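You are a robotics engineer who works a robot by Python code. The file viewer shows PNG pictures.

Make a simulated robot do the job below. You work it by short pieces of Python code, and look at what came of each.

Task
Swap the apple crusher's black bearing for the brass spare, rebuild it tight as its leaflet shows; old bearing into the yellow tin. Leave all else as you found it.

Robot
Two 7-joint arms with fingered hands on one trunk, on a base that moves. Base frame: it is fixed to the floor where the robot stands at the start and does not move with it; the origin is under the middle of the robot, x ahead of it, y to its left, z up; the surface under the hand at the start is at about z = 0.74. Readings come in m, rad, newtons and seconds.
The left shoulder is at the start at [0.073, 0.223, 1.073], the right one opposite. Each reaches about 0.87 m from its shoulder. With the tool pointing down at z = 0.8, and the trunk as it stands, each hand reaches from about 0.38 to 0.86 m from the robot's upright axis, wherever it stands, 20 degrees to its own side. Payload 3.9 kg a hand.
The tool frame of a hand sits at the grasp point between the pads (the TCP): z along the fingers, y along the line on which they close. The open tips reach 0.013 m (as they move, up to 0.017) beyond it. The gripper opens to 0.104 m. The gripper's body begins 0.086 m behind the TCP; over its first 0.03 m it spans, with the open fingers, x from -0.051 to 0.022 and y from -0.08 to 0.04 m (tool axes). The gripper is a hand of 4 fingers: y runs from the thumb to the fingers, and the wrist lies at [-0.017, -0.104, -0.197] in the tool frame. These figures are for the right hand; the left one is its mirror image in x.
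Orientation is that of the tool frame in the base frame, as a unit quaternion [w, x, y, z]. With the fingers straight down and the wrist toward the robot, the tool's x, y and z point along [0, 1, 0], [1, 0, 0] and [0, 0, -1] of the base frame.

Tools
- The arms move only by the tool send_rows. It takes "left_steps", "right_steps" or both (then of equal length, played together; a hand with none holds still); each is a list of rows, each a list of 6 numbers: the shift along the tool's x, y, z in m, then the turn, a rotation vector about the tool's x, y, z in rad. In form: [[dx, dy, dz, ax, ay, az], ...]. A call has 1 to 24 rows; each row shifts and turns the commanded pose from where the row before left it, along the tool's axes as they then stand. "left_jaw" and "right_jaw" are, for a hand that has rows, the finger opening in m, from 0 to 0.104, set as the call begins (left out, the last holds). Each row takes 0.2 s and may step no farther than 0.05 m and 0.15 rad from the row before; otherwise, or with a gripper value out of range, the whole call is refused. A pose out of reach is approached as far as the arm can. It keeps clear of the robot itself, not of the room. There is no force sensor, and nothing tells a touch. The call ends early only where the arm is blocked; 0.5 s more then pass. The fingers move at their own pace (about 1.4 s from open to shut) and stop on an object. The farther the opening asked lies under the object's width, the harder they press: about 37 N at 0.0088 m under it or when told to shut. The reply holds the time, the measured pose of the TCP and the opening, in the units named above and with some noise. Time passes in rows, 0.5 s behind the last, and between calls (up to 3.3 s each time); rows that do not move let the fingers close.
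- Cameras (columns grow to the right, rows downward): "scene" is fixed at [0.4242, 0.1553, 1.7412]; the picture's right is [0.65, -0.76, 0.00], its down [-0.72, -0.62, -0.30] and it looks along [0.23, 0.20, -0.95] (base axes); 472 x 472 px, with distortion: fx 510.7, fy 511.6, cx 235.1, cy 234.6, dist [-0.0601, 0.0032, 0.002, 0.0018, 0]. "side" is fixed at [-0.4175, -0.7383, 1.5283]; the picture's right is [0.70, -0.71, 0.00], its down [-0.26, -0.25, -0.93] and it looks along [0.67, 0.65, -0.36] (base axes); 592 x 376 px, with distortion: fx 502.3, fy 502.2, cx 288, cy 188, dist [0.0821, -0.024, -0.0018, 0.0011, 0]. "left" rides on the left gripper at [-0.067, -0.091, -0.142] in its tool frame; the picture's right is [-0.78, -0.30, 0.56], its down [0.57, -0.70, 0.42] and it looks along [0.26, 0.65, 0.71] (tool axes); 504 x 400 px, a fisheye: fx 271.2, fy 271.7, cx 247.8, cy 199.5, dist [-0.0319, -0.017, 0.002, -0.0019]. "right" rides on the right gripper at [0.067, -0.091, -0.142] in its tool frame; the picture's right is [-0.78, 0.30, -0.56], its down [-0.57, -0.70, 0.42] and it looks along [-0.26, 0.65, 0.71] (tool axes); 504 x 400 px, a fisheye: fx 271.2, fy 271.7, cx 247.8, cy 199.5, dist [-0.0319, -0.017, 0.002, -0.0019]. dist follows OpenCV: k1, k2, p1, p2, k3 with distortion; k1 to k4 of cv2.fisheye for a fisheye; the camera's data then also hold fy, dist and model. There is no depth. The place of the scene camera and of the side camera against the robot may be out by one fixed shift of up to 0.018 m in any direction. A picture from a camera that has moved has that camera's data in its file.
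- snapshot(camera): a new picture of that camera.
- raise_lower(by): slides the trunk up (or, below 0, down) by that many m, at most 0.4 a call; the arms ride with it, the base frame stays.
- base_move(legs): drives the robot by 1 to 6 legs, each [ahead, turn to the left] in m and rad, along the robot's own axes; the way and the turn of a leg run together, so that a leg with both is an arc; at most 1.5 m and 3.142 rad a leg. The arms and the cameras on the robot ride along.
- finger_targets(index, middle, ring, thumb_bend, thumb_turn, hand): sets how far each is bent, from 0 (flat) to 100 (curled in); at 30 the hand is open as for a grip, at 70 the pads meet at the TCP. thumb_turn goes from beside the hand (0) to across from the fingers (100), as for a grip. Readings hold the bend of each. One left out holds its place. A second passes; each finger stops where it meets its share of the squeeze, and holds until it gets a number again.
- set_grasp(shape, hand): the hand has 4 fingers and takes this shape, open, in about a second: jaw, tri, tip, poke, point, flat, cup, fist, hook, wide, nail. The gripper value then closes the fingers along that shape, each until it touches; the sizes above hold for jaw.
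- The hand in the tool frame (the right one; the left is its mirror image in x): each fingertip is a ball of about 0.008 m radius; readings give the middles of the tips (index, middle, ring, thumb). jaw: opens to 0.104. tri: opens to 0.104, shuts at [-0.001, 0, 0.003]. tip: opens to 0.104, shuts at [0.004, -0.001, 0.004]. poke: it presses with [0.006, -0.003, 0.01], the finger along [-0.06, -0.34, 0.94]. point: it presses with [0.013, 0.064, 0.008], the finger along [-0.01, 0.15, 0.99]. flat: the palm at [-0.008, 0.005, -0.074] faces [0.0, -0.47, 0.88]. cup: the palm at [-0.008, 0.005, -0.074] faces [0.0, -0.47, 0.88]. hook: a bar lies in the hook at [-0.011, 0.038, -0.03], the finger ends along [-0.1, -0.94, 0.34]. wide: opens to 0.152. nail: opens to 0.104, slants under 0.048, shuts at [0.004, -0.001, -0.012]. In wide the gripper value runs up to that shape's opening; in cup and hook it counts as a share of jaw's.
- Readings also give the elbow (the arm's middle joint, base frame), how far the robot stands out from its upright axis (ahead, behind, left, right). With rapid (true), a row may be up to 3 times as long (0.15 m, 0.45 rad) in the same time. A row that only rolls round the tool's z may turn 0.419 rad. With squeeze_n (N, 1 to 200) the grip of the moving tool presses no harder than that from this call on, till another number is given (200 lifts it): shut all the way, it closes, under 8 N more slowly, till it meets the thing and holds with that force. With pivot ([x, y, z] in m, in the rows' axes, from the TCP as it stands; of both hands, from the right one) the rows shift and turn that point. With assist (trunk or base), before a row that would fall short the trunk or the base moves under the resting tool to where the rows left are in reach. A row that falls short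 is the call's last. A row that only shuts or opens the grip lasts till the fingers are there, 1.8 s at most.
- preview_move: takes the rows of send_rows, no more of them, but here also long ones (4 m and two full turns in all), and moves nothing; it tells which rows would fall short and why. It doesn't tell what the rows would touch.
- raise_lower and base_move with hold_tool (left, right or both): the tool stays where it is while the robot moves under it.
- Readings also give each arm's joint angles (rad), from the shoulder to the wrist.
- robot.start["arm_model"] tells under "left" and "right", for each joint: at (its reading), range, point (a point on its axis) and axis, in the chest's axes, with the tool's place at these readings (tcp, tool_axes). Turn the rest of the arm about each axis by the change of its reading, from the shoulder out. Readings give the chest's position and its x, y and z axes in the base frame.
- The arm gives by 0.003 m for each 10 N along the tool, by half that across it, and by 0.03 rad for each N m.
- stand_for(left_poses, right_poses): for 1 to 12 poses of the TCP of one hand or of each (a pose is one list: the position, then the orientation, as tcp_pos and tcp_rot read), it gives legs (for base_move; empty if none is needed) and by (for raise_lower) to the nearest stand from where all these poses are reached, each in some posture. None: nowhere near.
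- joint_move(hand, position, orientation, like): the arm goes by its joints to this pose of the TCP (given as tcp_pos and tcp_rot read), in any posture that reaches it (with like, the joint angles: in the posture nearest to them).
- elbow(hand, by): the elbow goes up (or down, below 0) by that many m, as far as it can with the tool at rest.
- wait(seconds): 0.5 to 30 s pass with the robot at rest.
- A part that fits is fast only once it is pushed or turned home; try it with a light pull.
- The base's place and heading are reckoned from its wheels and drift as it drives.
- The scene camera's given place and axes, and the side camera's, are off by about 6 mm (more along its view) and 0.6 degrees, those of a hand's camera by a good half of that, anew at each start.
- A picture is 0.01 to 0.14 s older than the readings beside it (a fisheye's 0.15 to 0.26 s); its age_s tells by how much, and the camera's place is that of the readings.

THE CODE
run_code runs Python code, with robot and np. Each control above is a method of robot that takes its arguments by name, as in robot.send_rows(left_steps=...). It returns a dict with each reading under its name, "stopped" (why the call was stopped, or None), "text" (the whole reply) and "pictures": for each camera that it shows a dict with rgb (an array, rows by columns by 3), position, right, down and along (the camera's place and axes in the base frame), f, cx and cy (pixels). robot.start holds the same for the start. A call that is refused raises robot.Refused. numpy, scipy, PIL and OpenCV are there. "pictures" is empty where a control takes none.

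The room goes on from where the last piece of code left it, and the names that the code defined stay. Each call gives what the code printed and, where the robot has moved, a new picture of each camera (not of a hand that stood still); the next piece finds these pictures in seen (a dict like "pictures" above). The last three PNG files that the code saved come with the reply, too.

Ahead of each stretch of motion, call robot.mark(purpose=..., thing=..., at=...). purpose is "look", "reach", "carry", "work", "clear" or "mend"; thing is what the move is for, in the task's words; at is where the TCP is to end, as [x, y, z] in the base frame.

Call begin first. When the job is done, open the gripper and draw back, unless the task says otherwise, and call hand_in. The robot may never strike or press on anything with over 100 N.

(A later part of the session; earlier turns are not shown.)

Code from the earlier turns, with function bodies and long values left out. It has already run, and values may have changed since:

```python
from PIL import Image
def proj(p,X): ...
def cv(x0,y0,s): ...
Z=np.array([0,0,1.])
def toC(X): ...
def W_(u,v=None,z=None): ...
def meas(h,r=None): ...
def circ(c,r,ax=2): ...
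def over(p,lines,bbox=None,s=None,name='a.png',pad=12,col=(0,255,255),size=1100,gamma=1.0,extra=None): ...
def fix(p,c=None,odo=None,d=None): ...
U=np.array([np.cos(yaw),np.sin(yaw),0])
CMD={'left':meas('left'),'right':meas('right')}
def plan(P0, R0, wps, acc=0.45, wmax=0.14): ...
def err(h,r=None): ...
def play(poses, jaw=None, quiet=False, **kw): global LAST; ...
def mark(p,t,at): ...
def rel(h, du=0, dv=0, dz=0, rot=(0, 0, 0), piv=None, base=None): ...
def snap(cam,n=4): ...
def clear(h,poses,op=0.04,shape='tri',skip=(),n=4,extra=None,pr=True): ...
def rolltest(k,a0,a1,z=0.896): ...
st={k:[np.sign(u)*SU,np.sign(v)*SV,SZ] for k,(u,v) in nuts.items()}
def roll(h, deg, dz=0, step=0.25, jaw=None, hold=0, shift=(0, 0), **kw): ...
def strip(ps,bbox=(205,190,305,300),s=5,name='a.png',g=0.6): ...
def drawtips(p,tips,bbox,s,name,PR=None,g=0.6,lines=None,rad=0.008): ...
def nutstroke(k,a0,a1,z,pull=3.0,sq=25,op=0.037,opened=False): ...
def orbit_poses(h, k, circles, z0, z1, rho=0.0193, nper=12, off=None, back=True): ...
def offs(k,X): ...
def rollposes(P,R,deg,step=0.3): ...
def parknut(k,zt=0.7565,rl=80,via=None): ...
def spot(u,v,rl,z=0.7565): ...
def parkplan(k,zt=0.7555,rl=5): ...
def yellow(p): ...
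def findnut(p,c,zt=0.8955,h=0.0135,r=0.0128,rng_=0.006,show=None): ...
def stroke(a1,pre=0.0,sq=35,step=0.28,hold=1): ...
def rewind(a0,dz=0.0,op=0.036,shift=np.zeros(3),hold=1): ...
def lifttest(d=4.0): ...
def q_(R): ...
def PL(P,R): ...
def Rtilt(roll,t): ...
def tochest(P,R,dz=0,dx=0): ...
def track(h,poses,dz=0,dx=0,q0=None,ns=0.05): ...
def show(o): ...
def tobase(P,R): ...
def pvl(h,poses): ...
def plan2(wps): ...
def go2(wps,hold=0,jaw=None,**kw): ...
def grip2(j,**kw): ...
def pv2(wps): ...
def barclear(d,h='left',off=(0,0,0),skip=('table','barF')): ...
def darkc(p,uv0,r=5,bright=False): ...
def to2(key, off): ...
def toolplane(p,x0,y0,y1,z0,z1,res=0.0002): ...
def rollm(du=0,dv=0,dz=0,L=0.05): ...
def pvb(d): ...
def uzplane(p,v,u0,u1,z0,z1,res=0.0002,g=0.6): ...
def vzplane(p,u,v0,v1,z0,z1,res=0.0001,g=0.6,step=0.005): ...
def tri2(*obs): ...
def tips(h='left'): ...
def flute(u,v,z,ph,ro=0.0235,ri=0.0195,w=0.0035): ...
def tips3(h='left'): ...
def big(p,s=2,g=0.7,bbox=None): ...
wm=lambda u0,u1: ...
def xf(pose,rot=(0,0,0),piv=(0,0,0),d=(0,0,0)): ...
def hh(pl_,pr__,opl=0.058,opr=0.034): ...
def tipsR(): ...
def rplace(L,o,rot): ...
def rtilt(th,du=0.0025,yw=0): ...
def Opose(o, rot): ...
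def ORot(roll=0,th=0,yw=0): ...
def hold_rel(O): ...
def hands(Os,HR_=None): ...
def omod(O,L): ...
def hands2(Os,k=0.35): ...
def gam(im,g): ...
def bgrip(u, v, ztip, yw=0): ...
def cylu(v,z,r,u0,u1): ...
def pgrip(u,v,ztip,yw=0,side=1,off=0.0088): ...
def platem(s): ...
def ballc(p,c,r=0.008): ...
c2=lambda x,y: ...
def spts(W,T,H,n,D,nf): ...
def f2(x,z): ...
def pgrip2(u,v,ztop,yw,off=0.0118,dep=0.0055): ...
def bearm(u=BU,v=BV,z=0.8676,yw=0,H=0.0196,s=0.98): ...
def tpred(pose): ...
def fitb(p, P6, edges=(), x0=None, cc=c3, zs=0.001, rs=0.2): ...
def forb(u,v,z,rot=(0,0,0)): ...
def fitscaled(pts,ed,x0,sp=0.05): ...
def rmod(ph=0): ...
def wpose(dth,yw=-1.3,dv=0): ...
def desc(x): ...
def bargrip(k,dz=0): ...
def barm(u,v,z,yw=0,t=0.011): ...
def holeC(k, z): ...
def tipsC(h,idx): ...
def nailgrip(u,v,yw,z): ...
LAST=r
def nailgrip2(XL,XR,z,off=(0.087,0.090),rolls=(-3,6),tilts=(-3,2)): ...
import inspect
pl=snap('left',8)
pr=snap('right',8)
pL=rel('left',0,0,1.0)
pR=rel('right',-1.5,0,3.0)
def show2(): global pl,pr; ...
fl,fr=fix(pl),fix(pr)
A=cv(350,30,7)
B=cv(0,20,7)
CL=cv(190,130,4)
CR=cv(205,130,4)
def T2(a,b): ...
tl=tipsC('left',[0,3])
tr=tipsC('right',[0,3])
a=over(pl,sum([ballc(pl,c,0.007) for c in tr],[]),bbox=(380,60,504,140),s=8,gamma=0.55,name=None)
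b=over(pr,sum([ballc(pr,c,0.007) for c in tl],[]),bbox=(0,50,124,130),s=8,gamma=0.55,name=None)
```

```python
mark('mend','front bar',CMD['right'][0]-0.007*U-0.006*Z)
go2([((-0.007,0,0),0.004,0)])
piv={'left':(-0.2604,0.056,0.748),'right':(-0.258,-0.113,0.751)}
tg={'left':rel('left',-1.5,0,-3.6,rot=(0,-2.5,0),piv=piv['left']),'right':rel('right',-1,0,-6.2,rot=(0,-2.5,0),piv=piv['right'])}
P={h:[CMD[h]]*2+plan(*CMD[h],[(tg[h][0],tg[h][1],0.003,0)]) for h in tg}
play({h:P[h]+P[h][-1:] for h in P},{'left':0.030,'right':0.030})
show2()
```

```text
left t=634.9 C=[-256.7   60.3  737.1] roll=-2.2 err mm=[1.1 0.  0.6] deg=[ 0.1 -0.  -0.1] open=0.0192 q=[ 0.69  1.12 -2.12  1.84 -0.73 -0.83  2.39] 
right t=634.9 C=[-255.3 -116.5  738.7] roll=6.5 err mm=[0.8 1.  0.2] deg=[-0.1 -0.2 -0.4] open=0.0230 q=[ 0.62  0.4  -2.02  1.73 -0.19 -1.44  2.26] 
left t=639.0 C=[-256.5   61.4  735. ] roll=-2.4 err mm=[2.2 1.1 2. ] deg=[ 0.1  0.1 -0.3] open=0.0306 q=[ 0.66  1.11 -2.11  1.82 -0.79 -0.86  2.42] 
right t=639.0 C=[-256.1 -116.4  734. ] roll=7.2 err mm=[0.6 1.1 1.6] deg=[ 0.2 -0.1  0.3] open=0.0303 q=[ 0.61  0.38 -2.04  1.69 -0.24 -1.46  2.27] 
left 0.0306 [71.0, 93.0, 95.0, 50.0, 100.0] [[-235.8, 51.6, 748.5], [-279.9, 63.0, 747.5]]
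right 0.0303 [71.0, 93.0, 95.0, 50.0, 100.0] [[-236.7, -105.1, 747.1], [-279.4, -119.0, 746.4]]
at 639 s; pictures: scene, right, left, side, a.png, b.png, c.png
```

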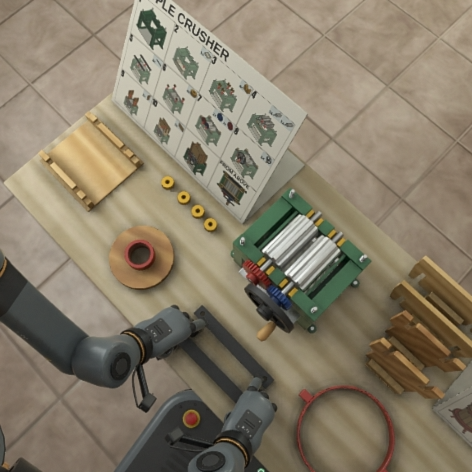

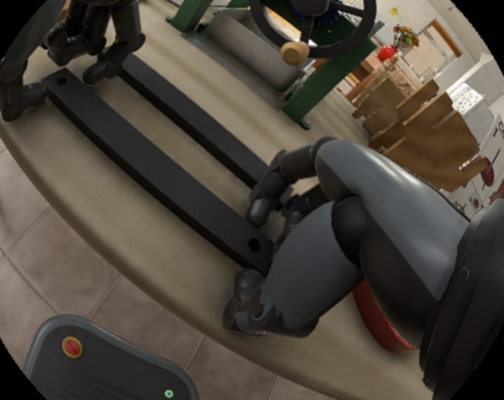

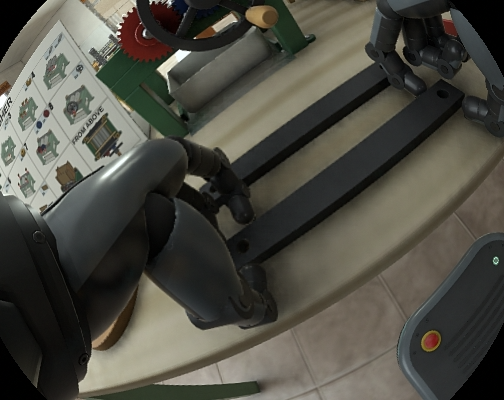

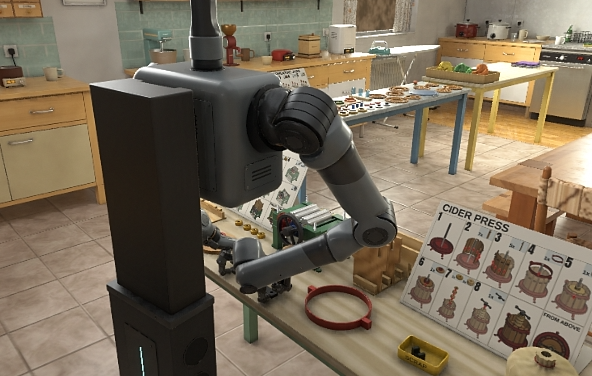

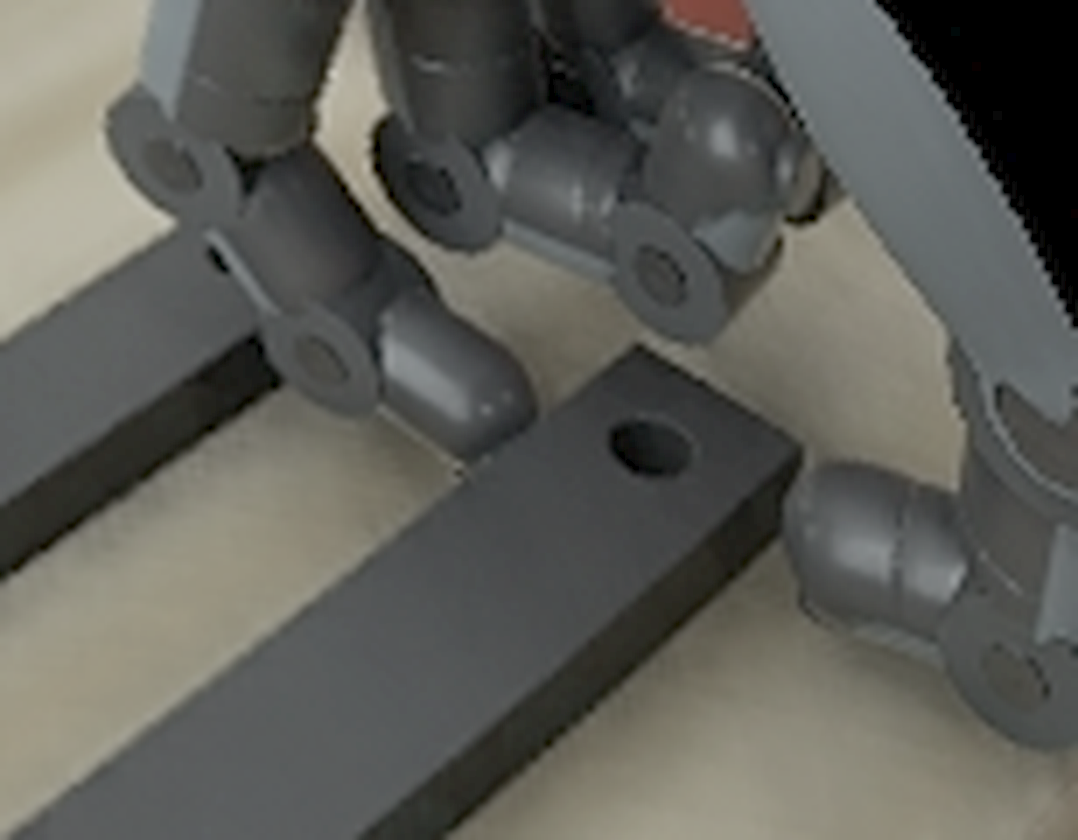

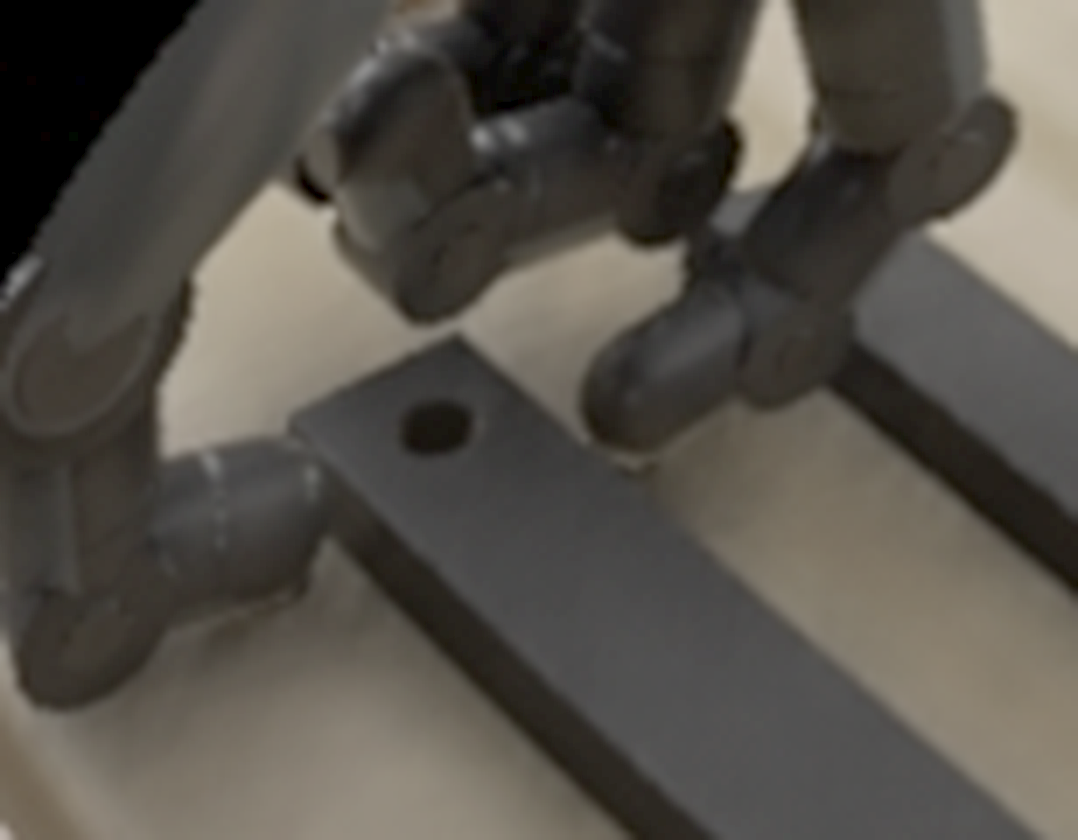

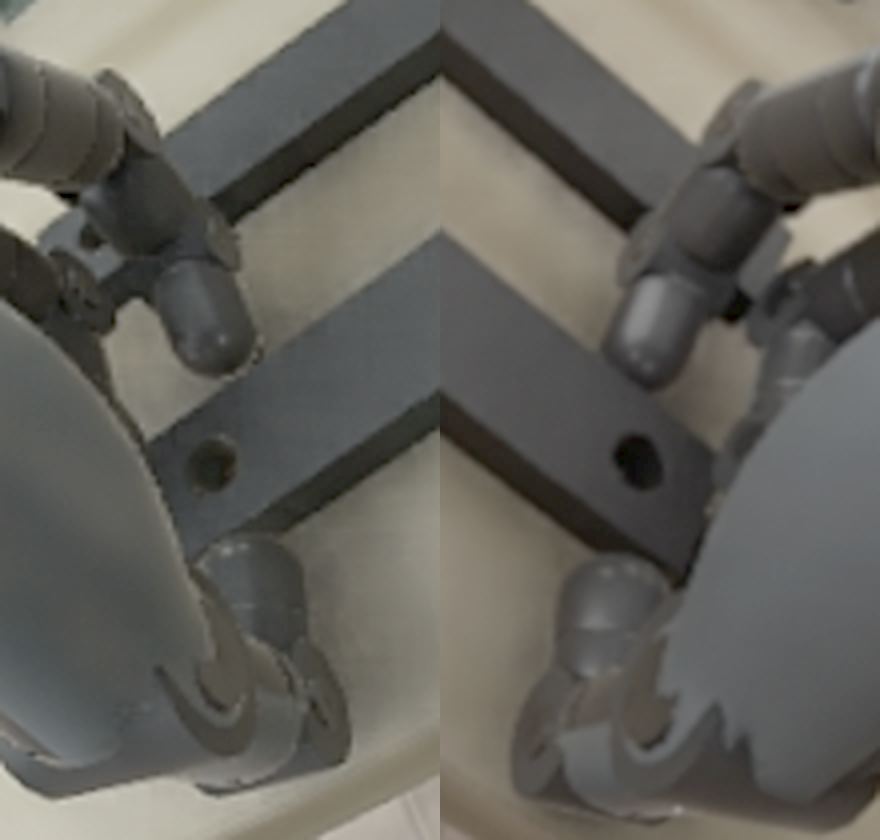

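```python
mark('reach','front bar',CMD['right'][0]-0.0015*Z)
go2([((0,0,-0.0015),0.002,0)])
grip2(0.0,squeeze_n=12)
show2()
```

```text
left t=640.0 C=[-255.5   60.6  735.5] roll=-2.4 err mm=[3.3 0.4 4. ] deg=[-0.   0.2 -0.3] open=0.0323 q=[ 0.66  1.11 -2.11  1.82 -0.79 -0.85  2.42] 
right t=640.0 C=[-255.  -115.8  735.9] roll=7.2 err mm=[1.6 1.7 5. ] deg=[0.2 0.1 0.3] open=0.0299 q=[ 0.61  0.38 -2.03  1.69 -0.24 -1.46  2.27] 
left t=641.5 C=[-258.    59.8  735.2] roll=-2.2 err mm=[ 0.7 -0.4  3.7] deg=[-0.2  0.4 -0.1] open=0.0225 q=[ 0.66  1.11 -2.11  1.82 -0.79 -0.86  2.42] 
right t=641.5 C=[-257.9 -116.2  735.1] roll=7.0 err mm=[-1.3  1.3  4.2] deg=[0.2 0.1 0.1] open=0.0236 q=[ 0.6   0.38 -2.04  1.69 -0.24 -1.46  2.27] 
left 0.0225 [72.0, 97.0, 99.0, 50.0, 100.0] [[-241.4, 50.8, 747.5], [-278.5, 61.3, 747.7]]
right 0.0236 [72.0, 98.0, 100.0, 50.0, 100.0] [[-241.2, -106.0, 748.0], [-278.6, -119.5, 748.4]]
at 642 s; pictures: scene, right, left, side, a.png, b.png, c.png
```

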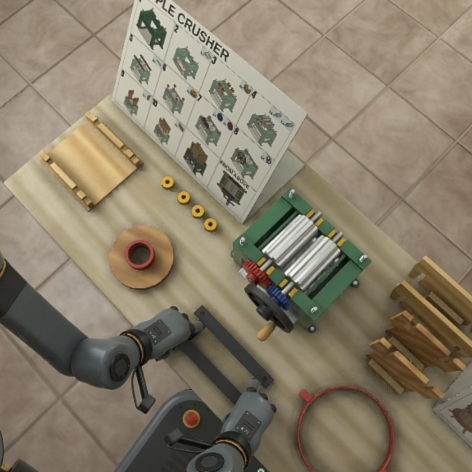

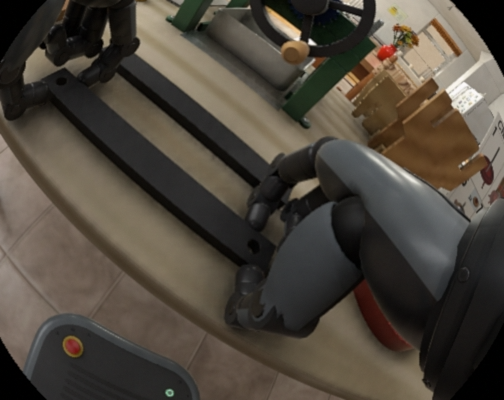

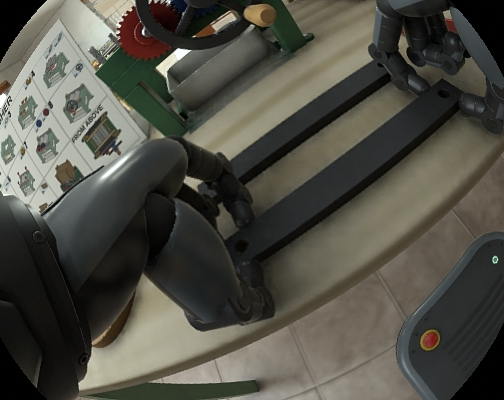

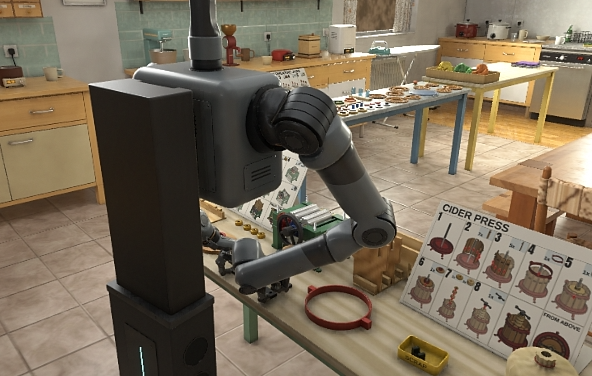

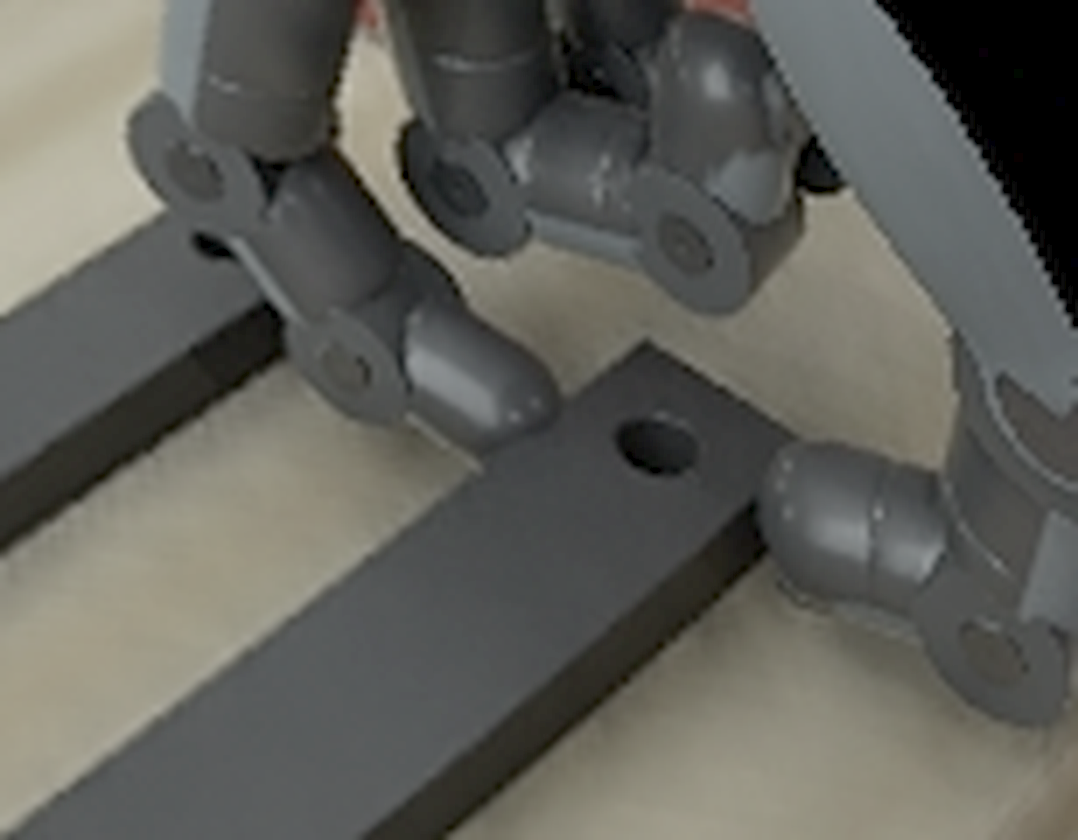

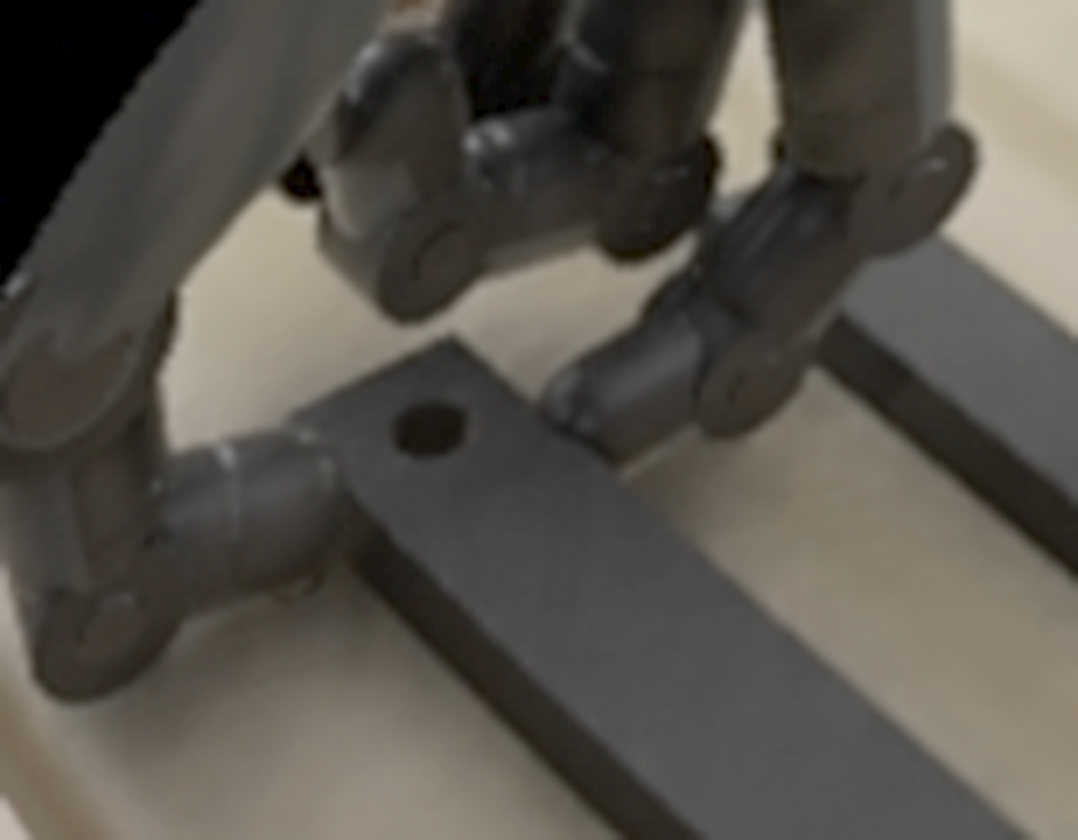

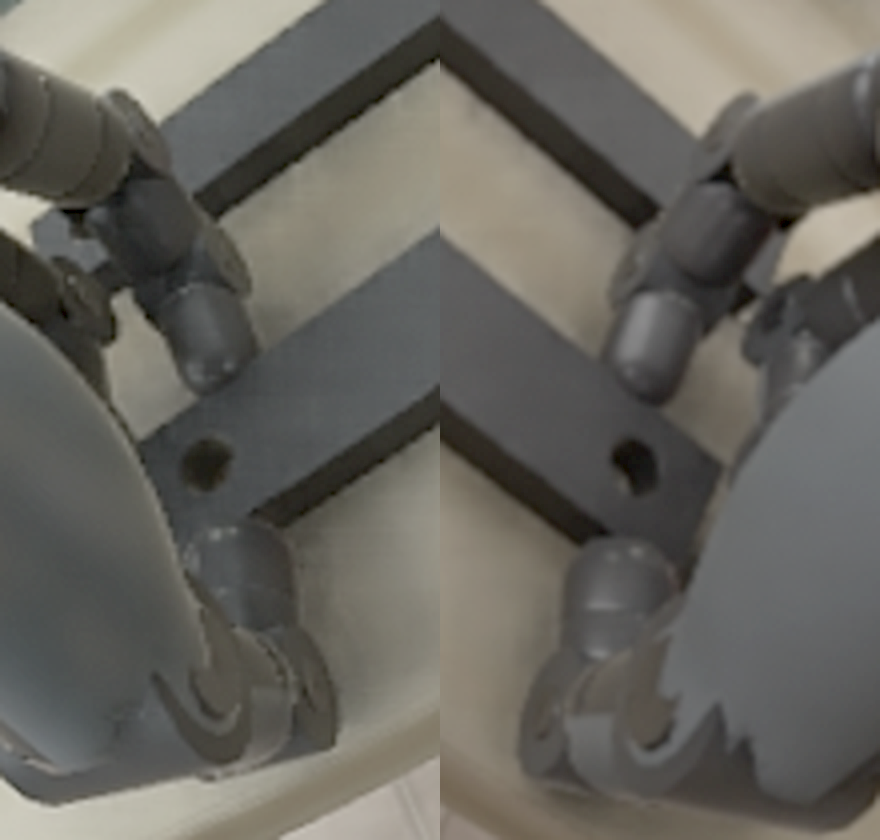

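```python
NG2={h:CMD[h] for h in CMD}
mark('carry','front bar',CMD['right'][0]+0.018*Z)
go2([((0,0,0.018),0.006,0)],hold=1)
show2()
```

```text
left t=644.9 C=[-256.8   60.8  747.8] roll=-2.1 err mm=[ 2.   0.6 -1.7] deg=[-0.1 -0.  -0. ] open=0.0207 q=[ 0.68  1.14 -2.13  1.88 -0.78 -0.87  2.4 ] 
right t=644.9 C=[-253.7 -117.   746.6] roll=6.8 err mm=[ 2.9  0.5 -2.3] deg=[-0.1 -0.3 -0.2] open=0.0215 q=[ 0.61  0.4  -2.02  1.73 -0.24 -1.49  2.25] 
left 0.0207 [72.0, 100.0, 100.0, 50.0, 100.0] [[-241.7, 51.6, 760.0], [-277.2, 62.2, 760.0]]
right 0.0215 [72.0, 100.0, 100.0, 50.0, 100.0] [[-238.7, -105.9, 759.6], [-275.2, -118.9, 758.5]]
at 645 s; pictures: scene, right, left, side, a.png, b.png, c.png
```

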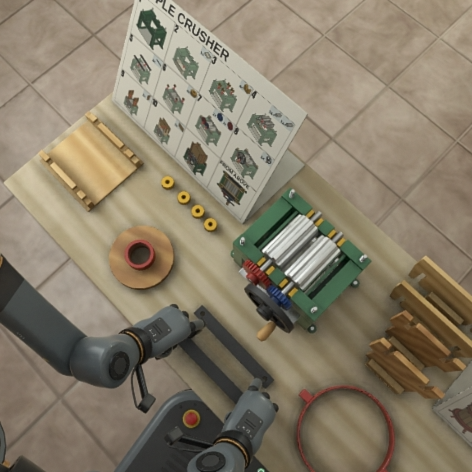

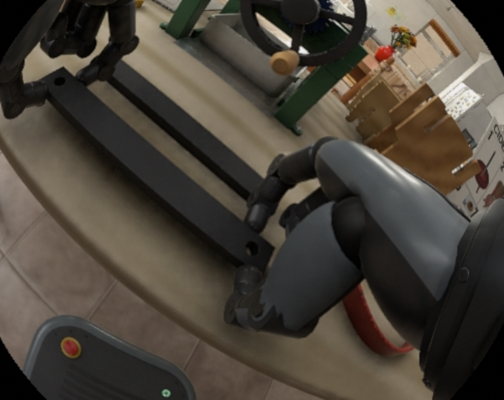

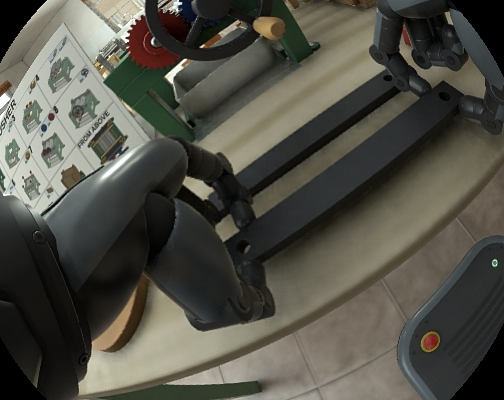

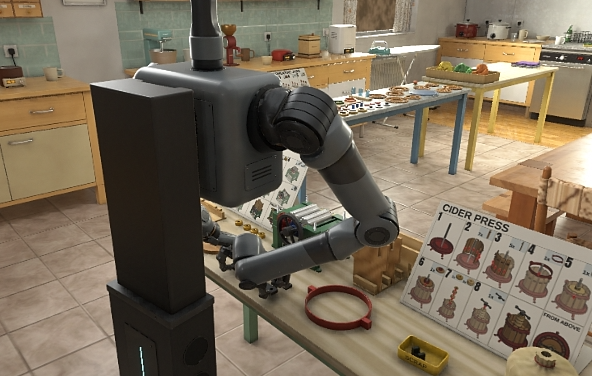

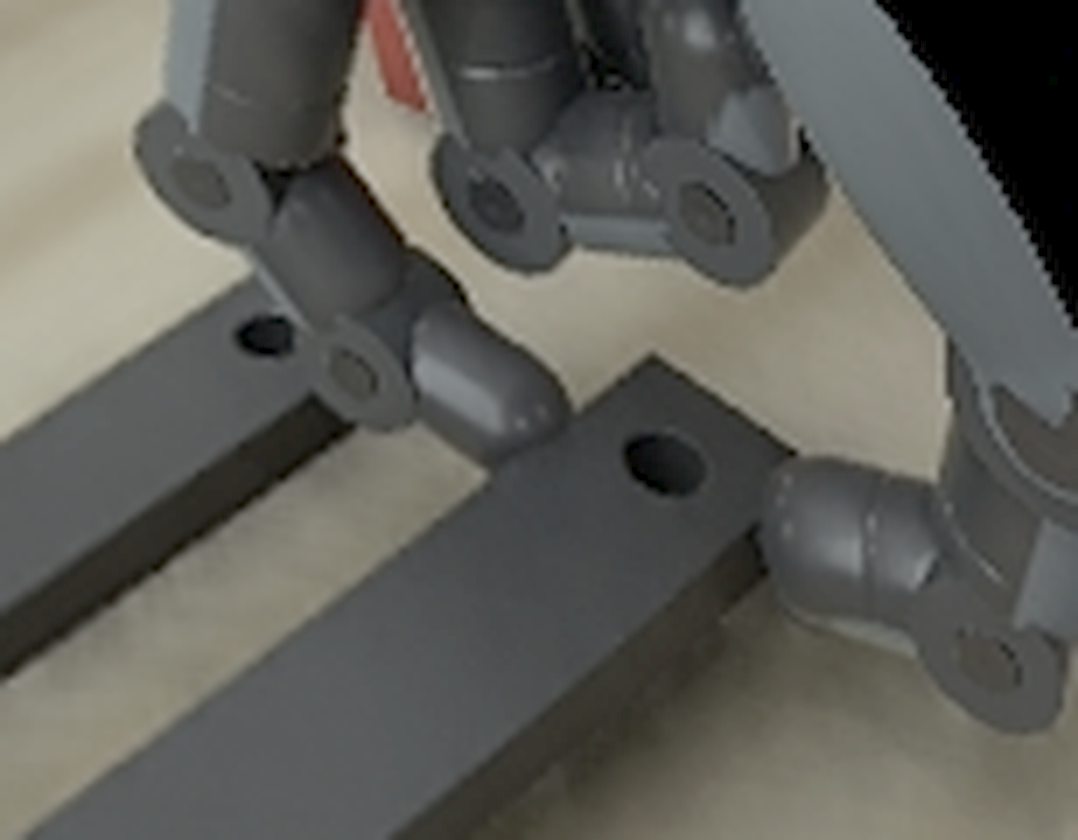

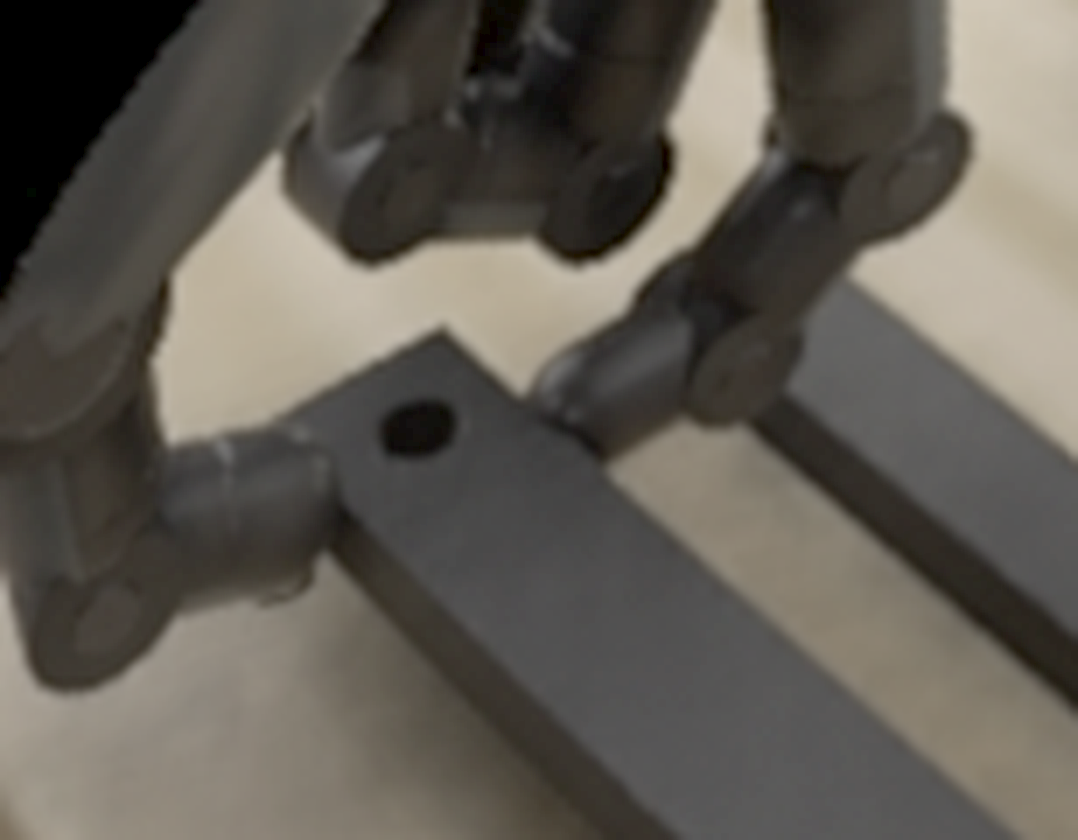

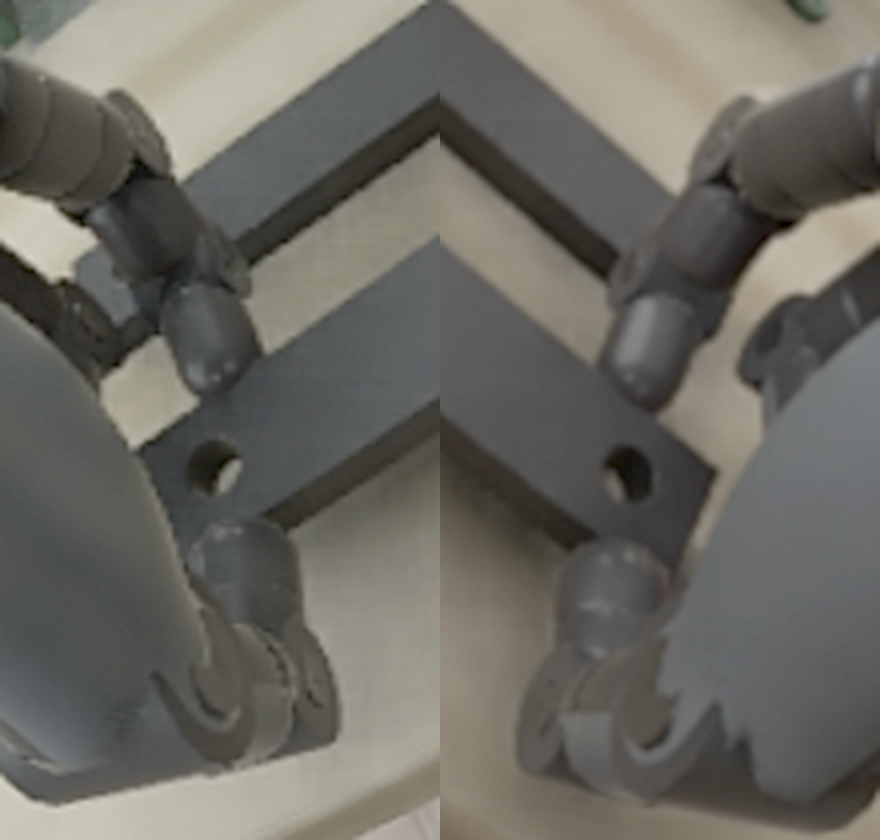

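```python
pl0,pr0=pl,pr
pl=snap('left',8); pr=snap('right',8)
print('diff',np.abs(pl['rgb'].astype(int)-pl0['rgb']).mean())
def holefit(p,uv0,r):
    # ellipse fit to the rim of a hole: returns the centre pixel
    return uv0
HL=toC(tri2((pl,CL(215,467)),(pr,B(418,428)))[0]); HRr=toC(tri2((pl,A(666,463)),(pr,CR(627-440,474)))[0])
print(HL,HRr,np.linalg.norm(HL-HRr)); print(st)
for h in ('left','right'):
    P,R=meas(h); print(h,desc((P,R)))
a=over(pl,barm(*((HL+HRr)/2),np.degrees(np.arctan2(-(HL-HRr)[0],(HL-HRr)[1])),t=0.0095),bbox=(200,70,480,290),s=4,gamma=0.55,name='a.png')
b=over(pr,barm(*((HL+HRr)/2),np.degrees(np.arctan2(-(HL-HRr)[0],(HL-HRr)[1])),t=0.0095),bbox=(25,60,305,280),s=4,gamma=0.55,name='b.png')
```

```text
diff 0.7822486772486772
[-0.2576  0.0597  0.7623] [-0.2551 -0.1142  0.7601] 0.17391055376549552
{'FL': [np.float64(-0.0638), np.float64(0.0857), 0.897], 'FR': [np.float64(-0.0638), np.float64(-0.0857), 0.897], 'BL': [np.float64(0.0638), np.float64(0.0857), 0.897], 'BR': [np.float64(0.0638), np.float64(-0.0857), 0.897]}
left ([-256.8, 60.8, 747.8], [-3.1, -2.6, -2.2])
right ([-253.7, -117.0, 746.6], [1.7, -2.8, 6.8])
a.png left cv(200,70,4)
b.png right cv(25,60,4)
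at 645 s; pictures: a.png, b.png
```

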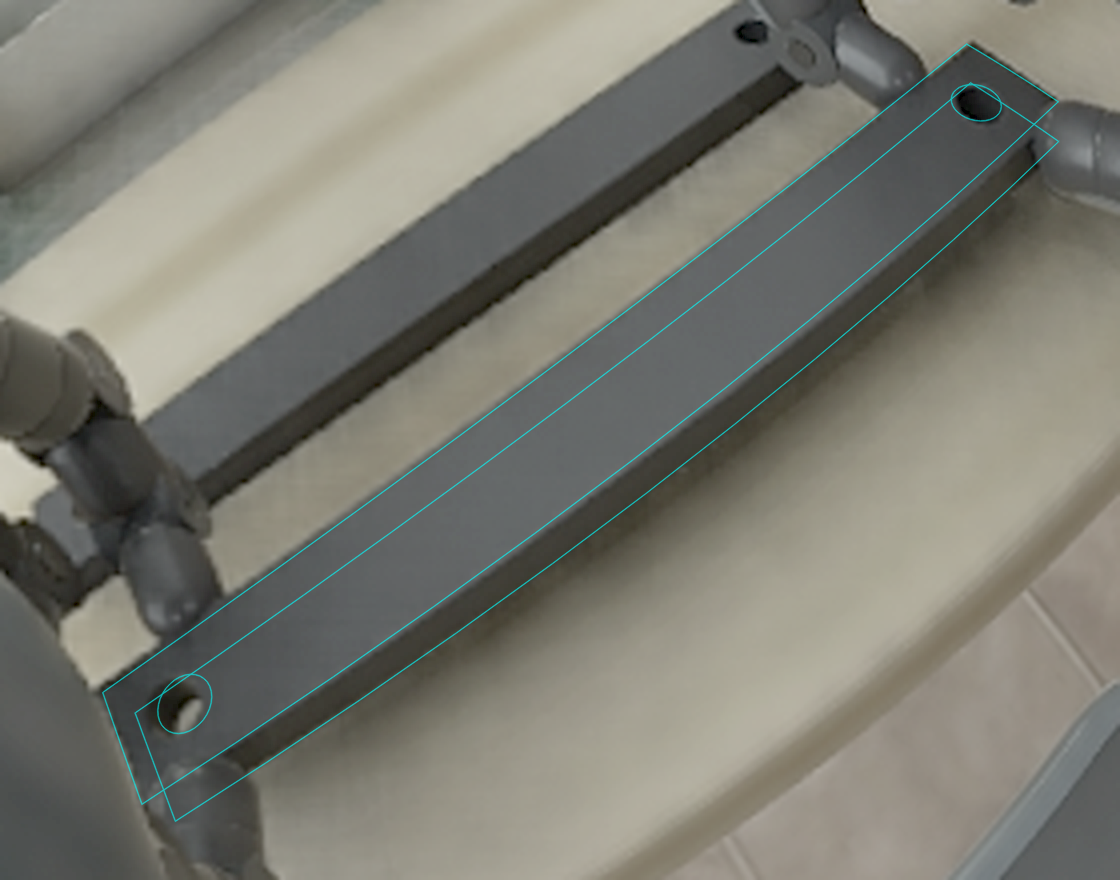

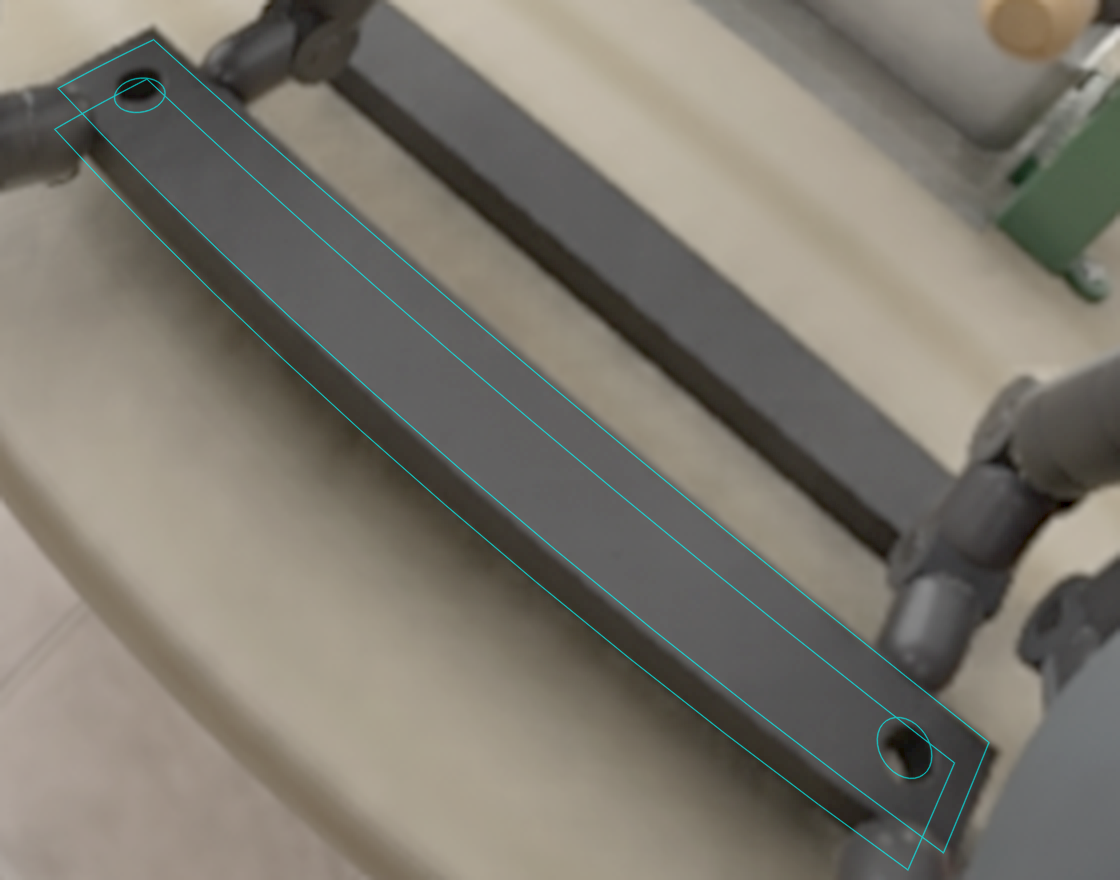

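```python
cen=(HL+HRr)/2; yw0=np.degrees(np.arctan2(-(HL-HRr)[0],(HL-HRr)[1])); print(cen,yw0)
e2=(err('left')[0]+err('right')[0])/2000
O0=Opose(cen-e2,ORot(0,0,yw0)); HR=hold_rel(O0)
ZH=0.897+0.030+0.0095
Ow=[(*Opose((-0.235,-0.02,0.85),ORot(0,0,yw0*0.7)),0.13,0.05),(*Opose((-0.19,-0.008,ZH+0.008),ORot(0,0,0.3)),0.13,0.04),(*Opose((-0.0648,0,ZH+0.003),ORot(0,0,0)),0.12,0)]
Os=plan(*O0,Ow,acc=0.25); PH=hands(Os); pvb(PH)
for O in Os: print((toC(O[0])*1000).round(0),end=' ')
print()
for h in PH: clear(h,PH[h],0.03,'tri')
print(desc({h:PH[h][-1] for h in PH}))
```

```text
[-0.2564 -0.0272  0.7612] 0.8242973941498895
15 rows: every row is in reach
left 
[-257.  -27.  771.] [-252.  -26.  788.] [-246.  -24.  811.] [-238.  -21.  834.] [-230.  -19.  857.] [-221.  -16.  880.] [-210.  -13.  902.] [-198.  -11.  923.] [-180.   -8.  937.] [-158.   -6.  943.] [-135.   -5.  942.] [-113.   -3.  941.] [-90.  -2. 941.] [-73.  -1. 940.] [-65.   0. 940.] 
clear: table -1mm(row 0, z3) | red 38mm(row 11, z4) | rollL 44mm(row 13, z4) | frame 49mm(row 14, z4)
clear: table -1mm(row 0, z3) | wheel 21mm(row 10, z4) | hoop 41mm(row 0, z-35) | rollR 44mm(row 14, z4)
{'left': ([-63.5, 88.0, 925.8], [-3.0, -2.6, -3.0]), 'right': ([-63.9, -89.7, 925.2], [1.8, -2.6, 6.1])}
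at 645 s; pictures: scene, side
```

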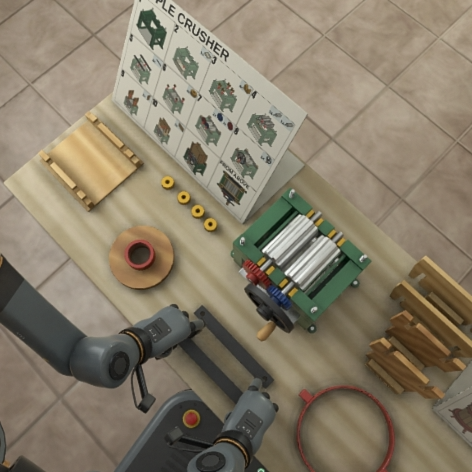

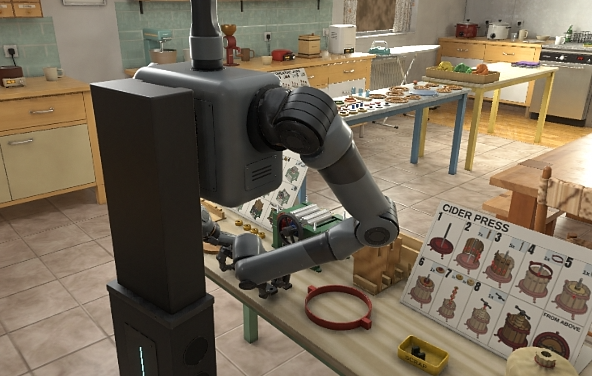

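```python
Ow=[(w[0],w[1],0.10,w[3]) for w in Ow]
Os=plan(*O0,Ow,acc=0.2); PH=hands(Os+Os[-1:])
mark('carry','front bar',PH['right'][-1][0])
play(PH); OB=Os[-1]
pl=snap('left',8); pr=snap('right',8)
def studm(k): 
    u,v,z=st[k]; return circ([u,v,z],0.004)+circ([u,v,0.870],0.004)
ex=studm('FL')+studm('FR')+platem(-1)
L=omod(OB,barm(0,0,0,0,t=0.0095))
over(pl,L,extra=ex,bbox=(170,40,500,330),s=3.3,gamma=0.6,name='a.png'); over(pr,L,extra=ex,bbox=(5,40,335,330),s=3.3,gamma=0.6,name='b.png');
```

```text
left t=649.2 C=[-62.1  87.3 926.3] roll=-2.9 err mm=[ 1.4 -0.7  0.5] deg=[-0.1  0.1  0. ] open=0.0202 q=[ 1.23  1.37 -2.05  2.11 -0.03 -0.58  1.9 ] 
right t=649.2 C=[-63.2 -88.1 924.7] roll=6.1 err mm=[ 0.7  1.7 -0.5] deg=[-0.1 -0.1  0. ] open=0.0206 q=[ 0.91  0.63 -1.58  2.    0.18 -1.46  1.85] 
a.png left cv(170,40,3.3)
b.png right cv(5,40,3.3)
at 649 s; pictures: scene, right, left, side, a.png, b.png
```

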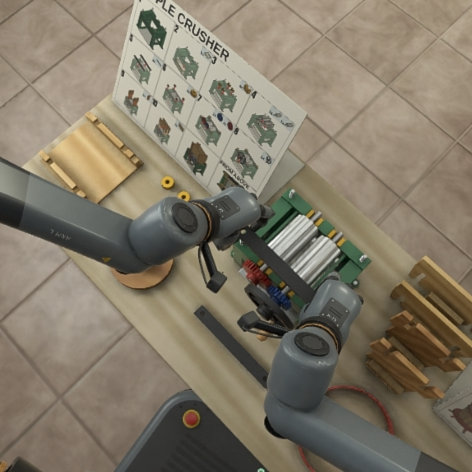

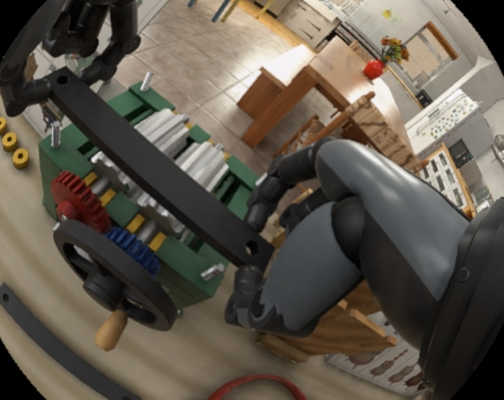

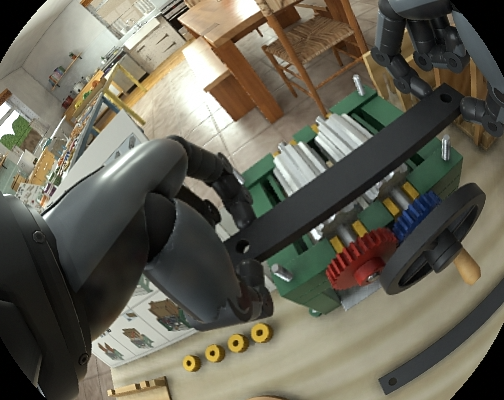

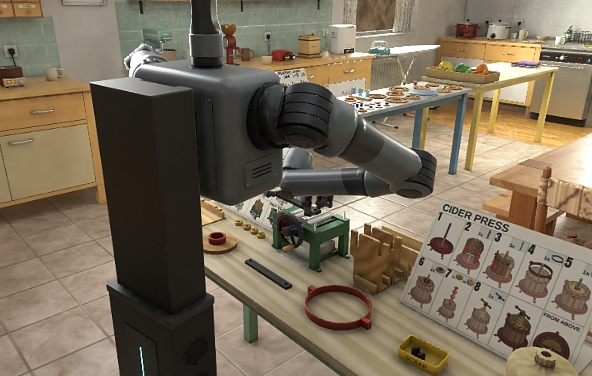

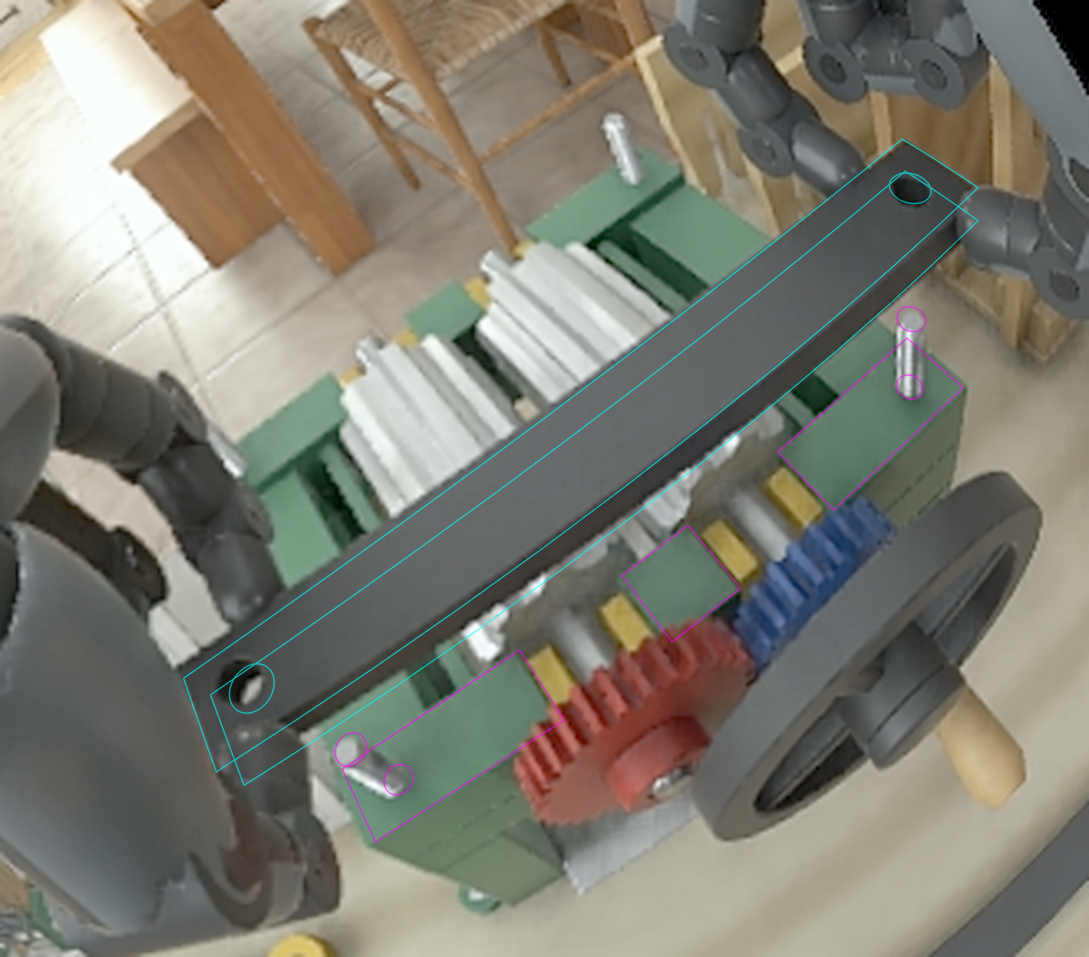

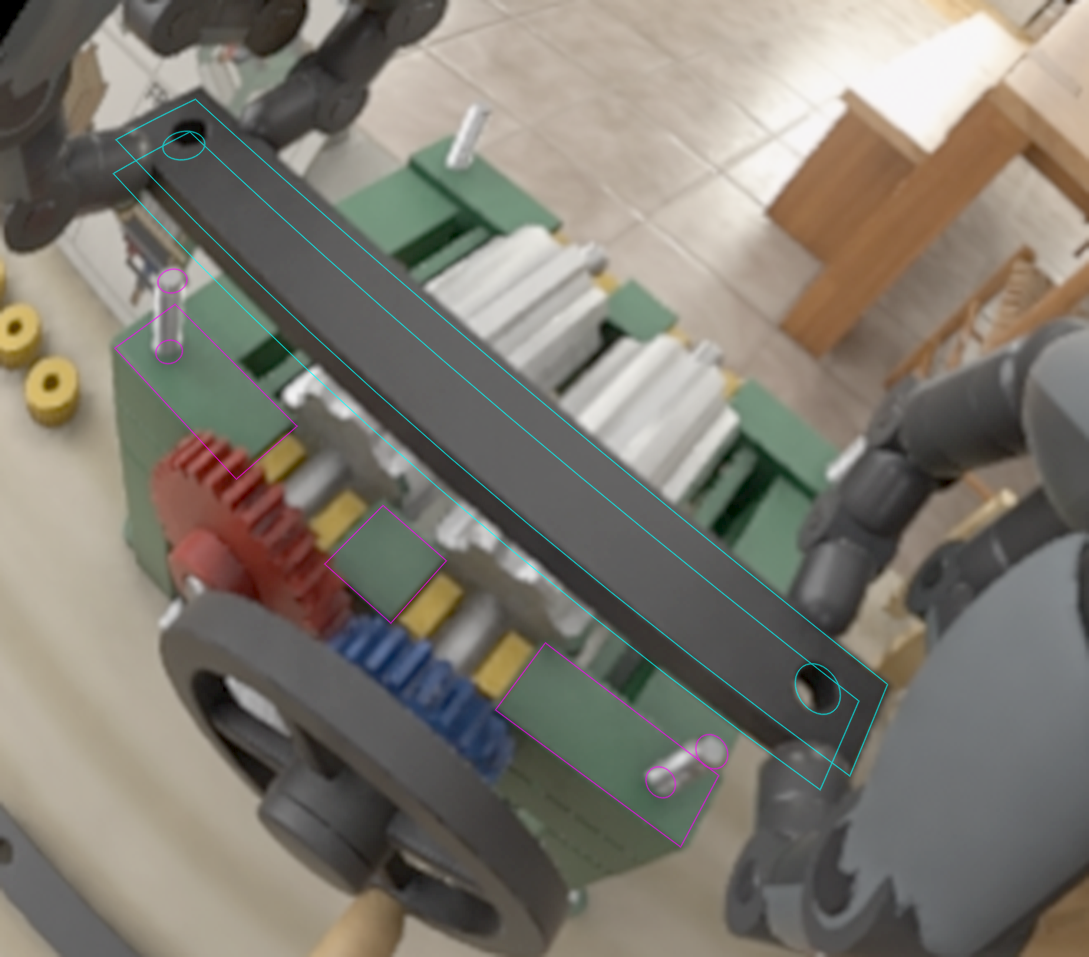

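```python
def zoomset(items,r=14,s=14,g=0.7,name='a.png',cols=None):
    ims=[]; cvs=[]
    for p,X in items:
        uv=proj(fix(p),W_(X))[0] if len(X)==3 else np.array(X)
        x0,y0=int(round(uv[0]))-r,int(round(uv[1]))-r
        im=big(p,s,g,(x0,y0,x0+2*r,y0+2*r)); ims.append(im); cvs.append((x0,y0))
    cols=cols or len(ims); rows=int(np.ceil(len(ims)/cols)); n=2*r*s
    out=np.zeros((rows*n,cols*n,3),np.uint8)
    for i,im in enumerate(ims): out[(i//cols)*n:(i//cols+1)*n,(i%cols)*n:(i%cols+1)*n]=im
    Image.fromarray(out).save(name)
    def f(x,y):
        i=int(y//n)*cols+int(x//n); return items[i][0],cv(*cvs[i],s)(x%n,y%n)
    return f
hl=np.array([-0.0638,0.0857,0.94]); hr=np.array([-0.0638,-0.0857,0.94])
sm=lambda k:np.array(st[k])-[0,0,0.012]
ZA=zoomset([(pl,hl),(pr,hl),(pl,hr),(pr,hr)],r=10,s=14,g=0.5,name='a.png')
ZB=zoomset([(pl,sm('FL')),(pr,sm('FL')),(pl,sm('FR')),(pr,sm('FR'))],r=20,s=13,g=1.0,name='b.png',cols=2)
```

```text
at 649 s; pictures: a.png, b.png
```

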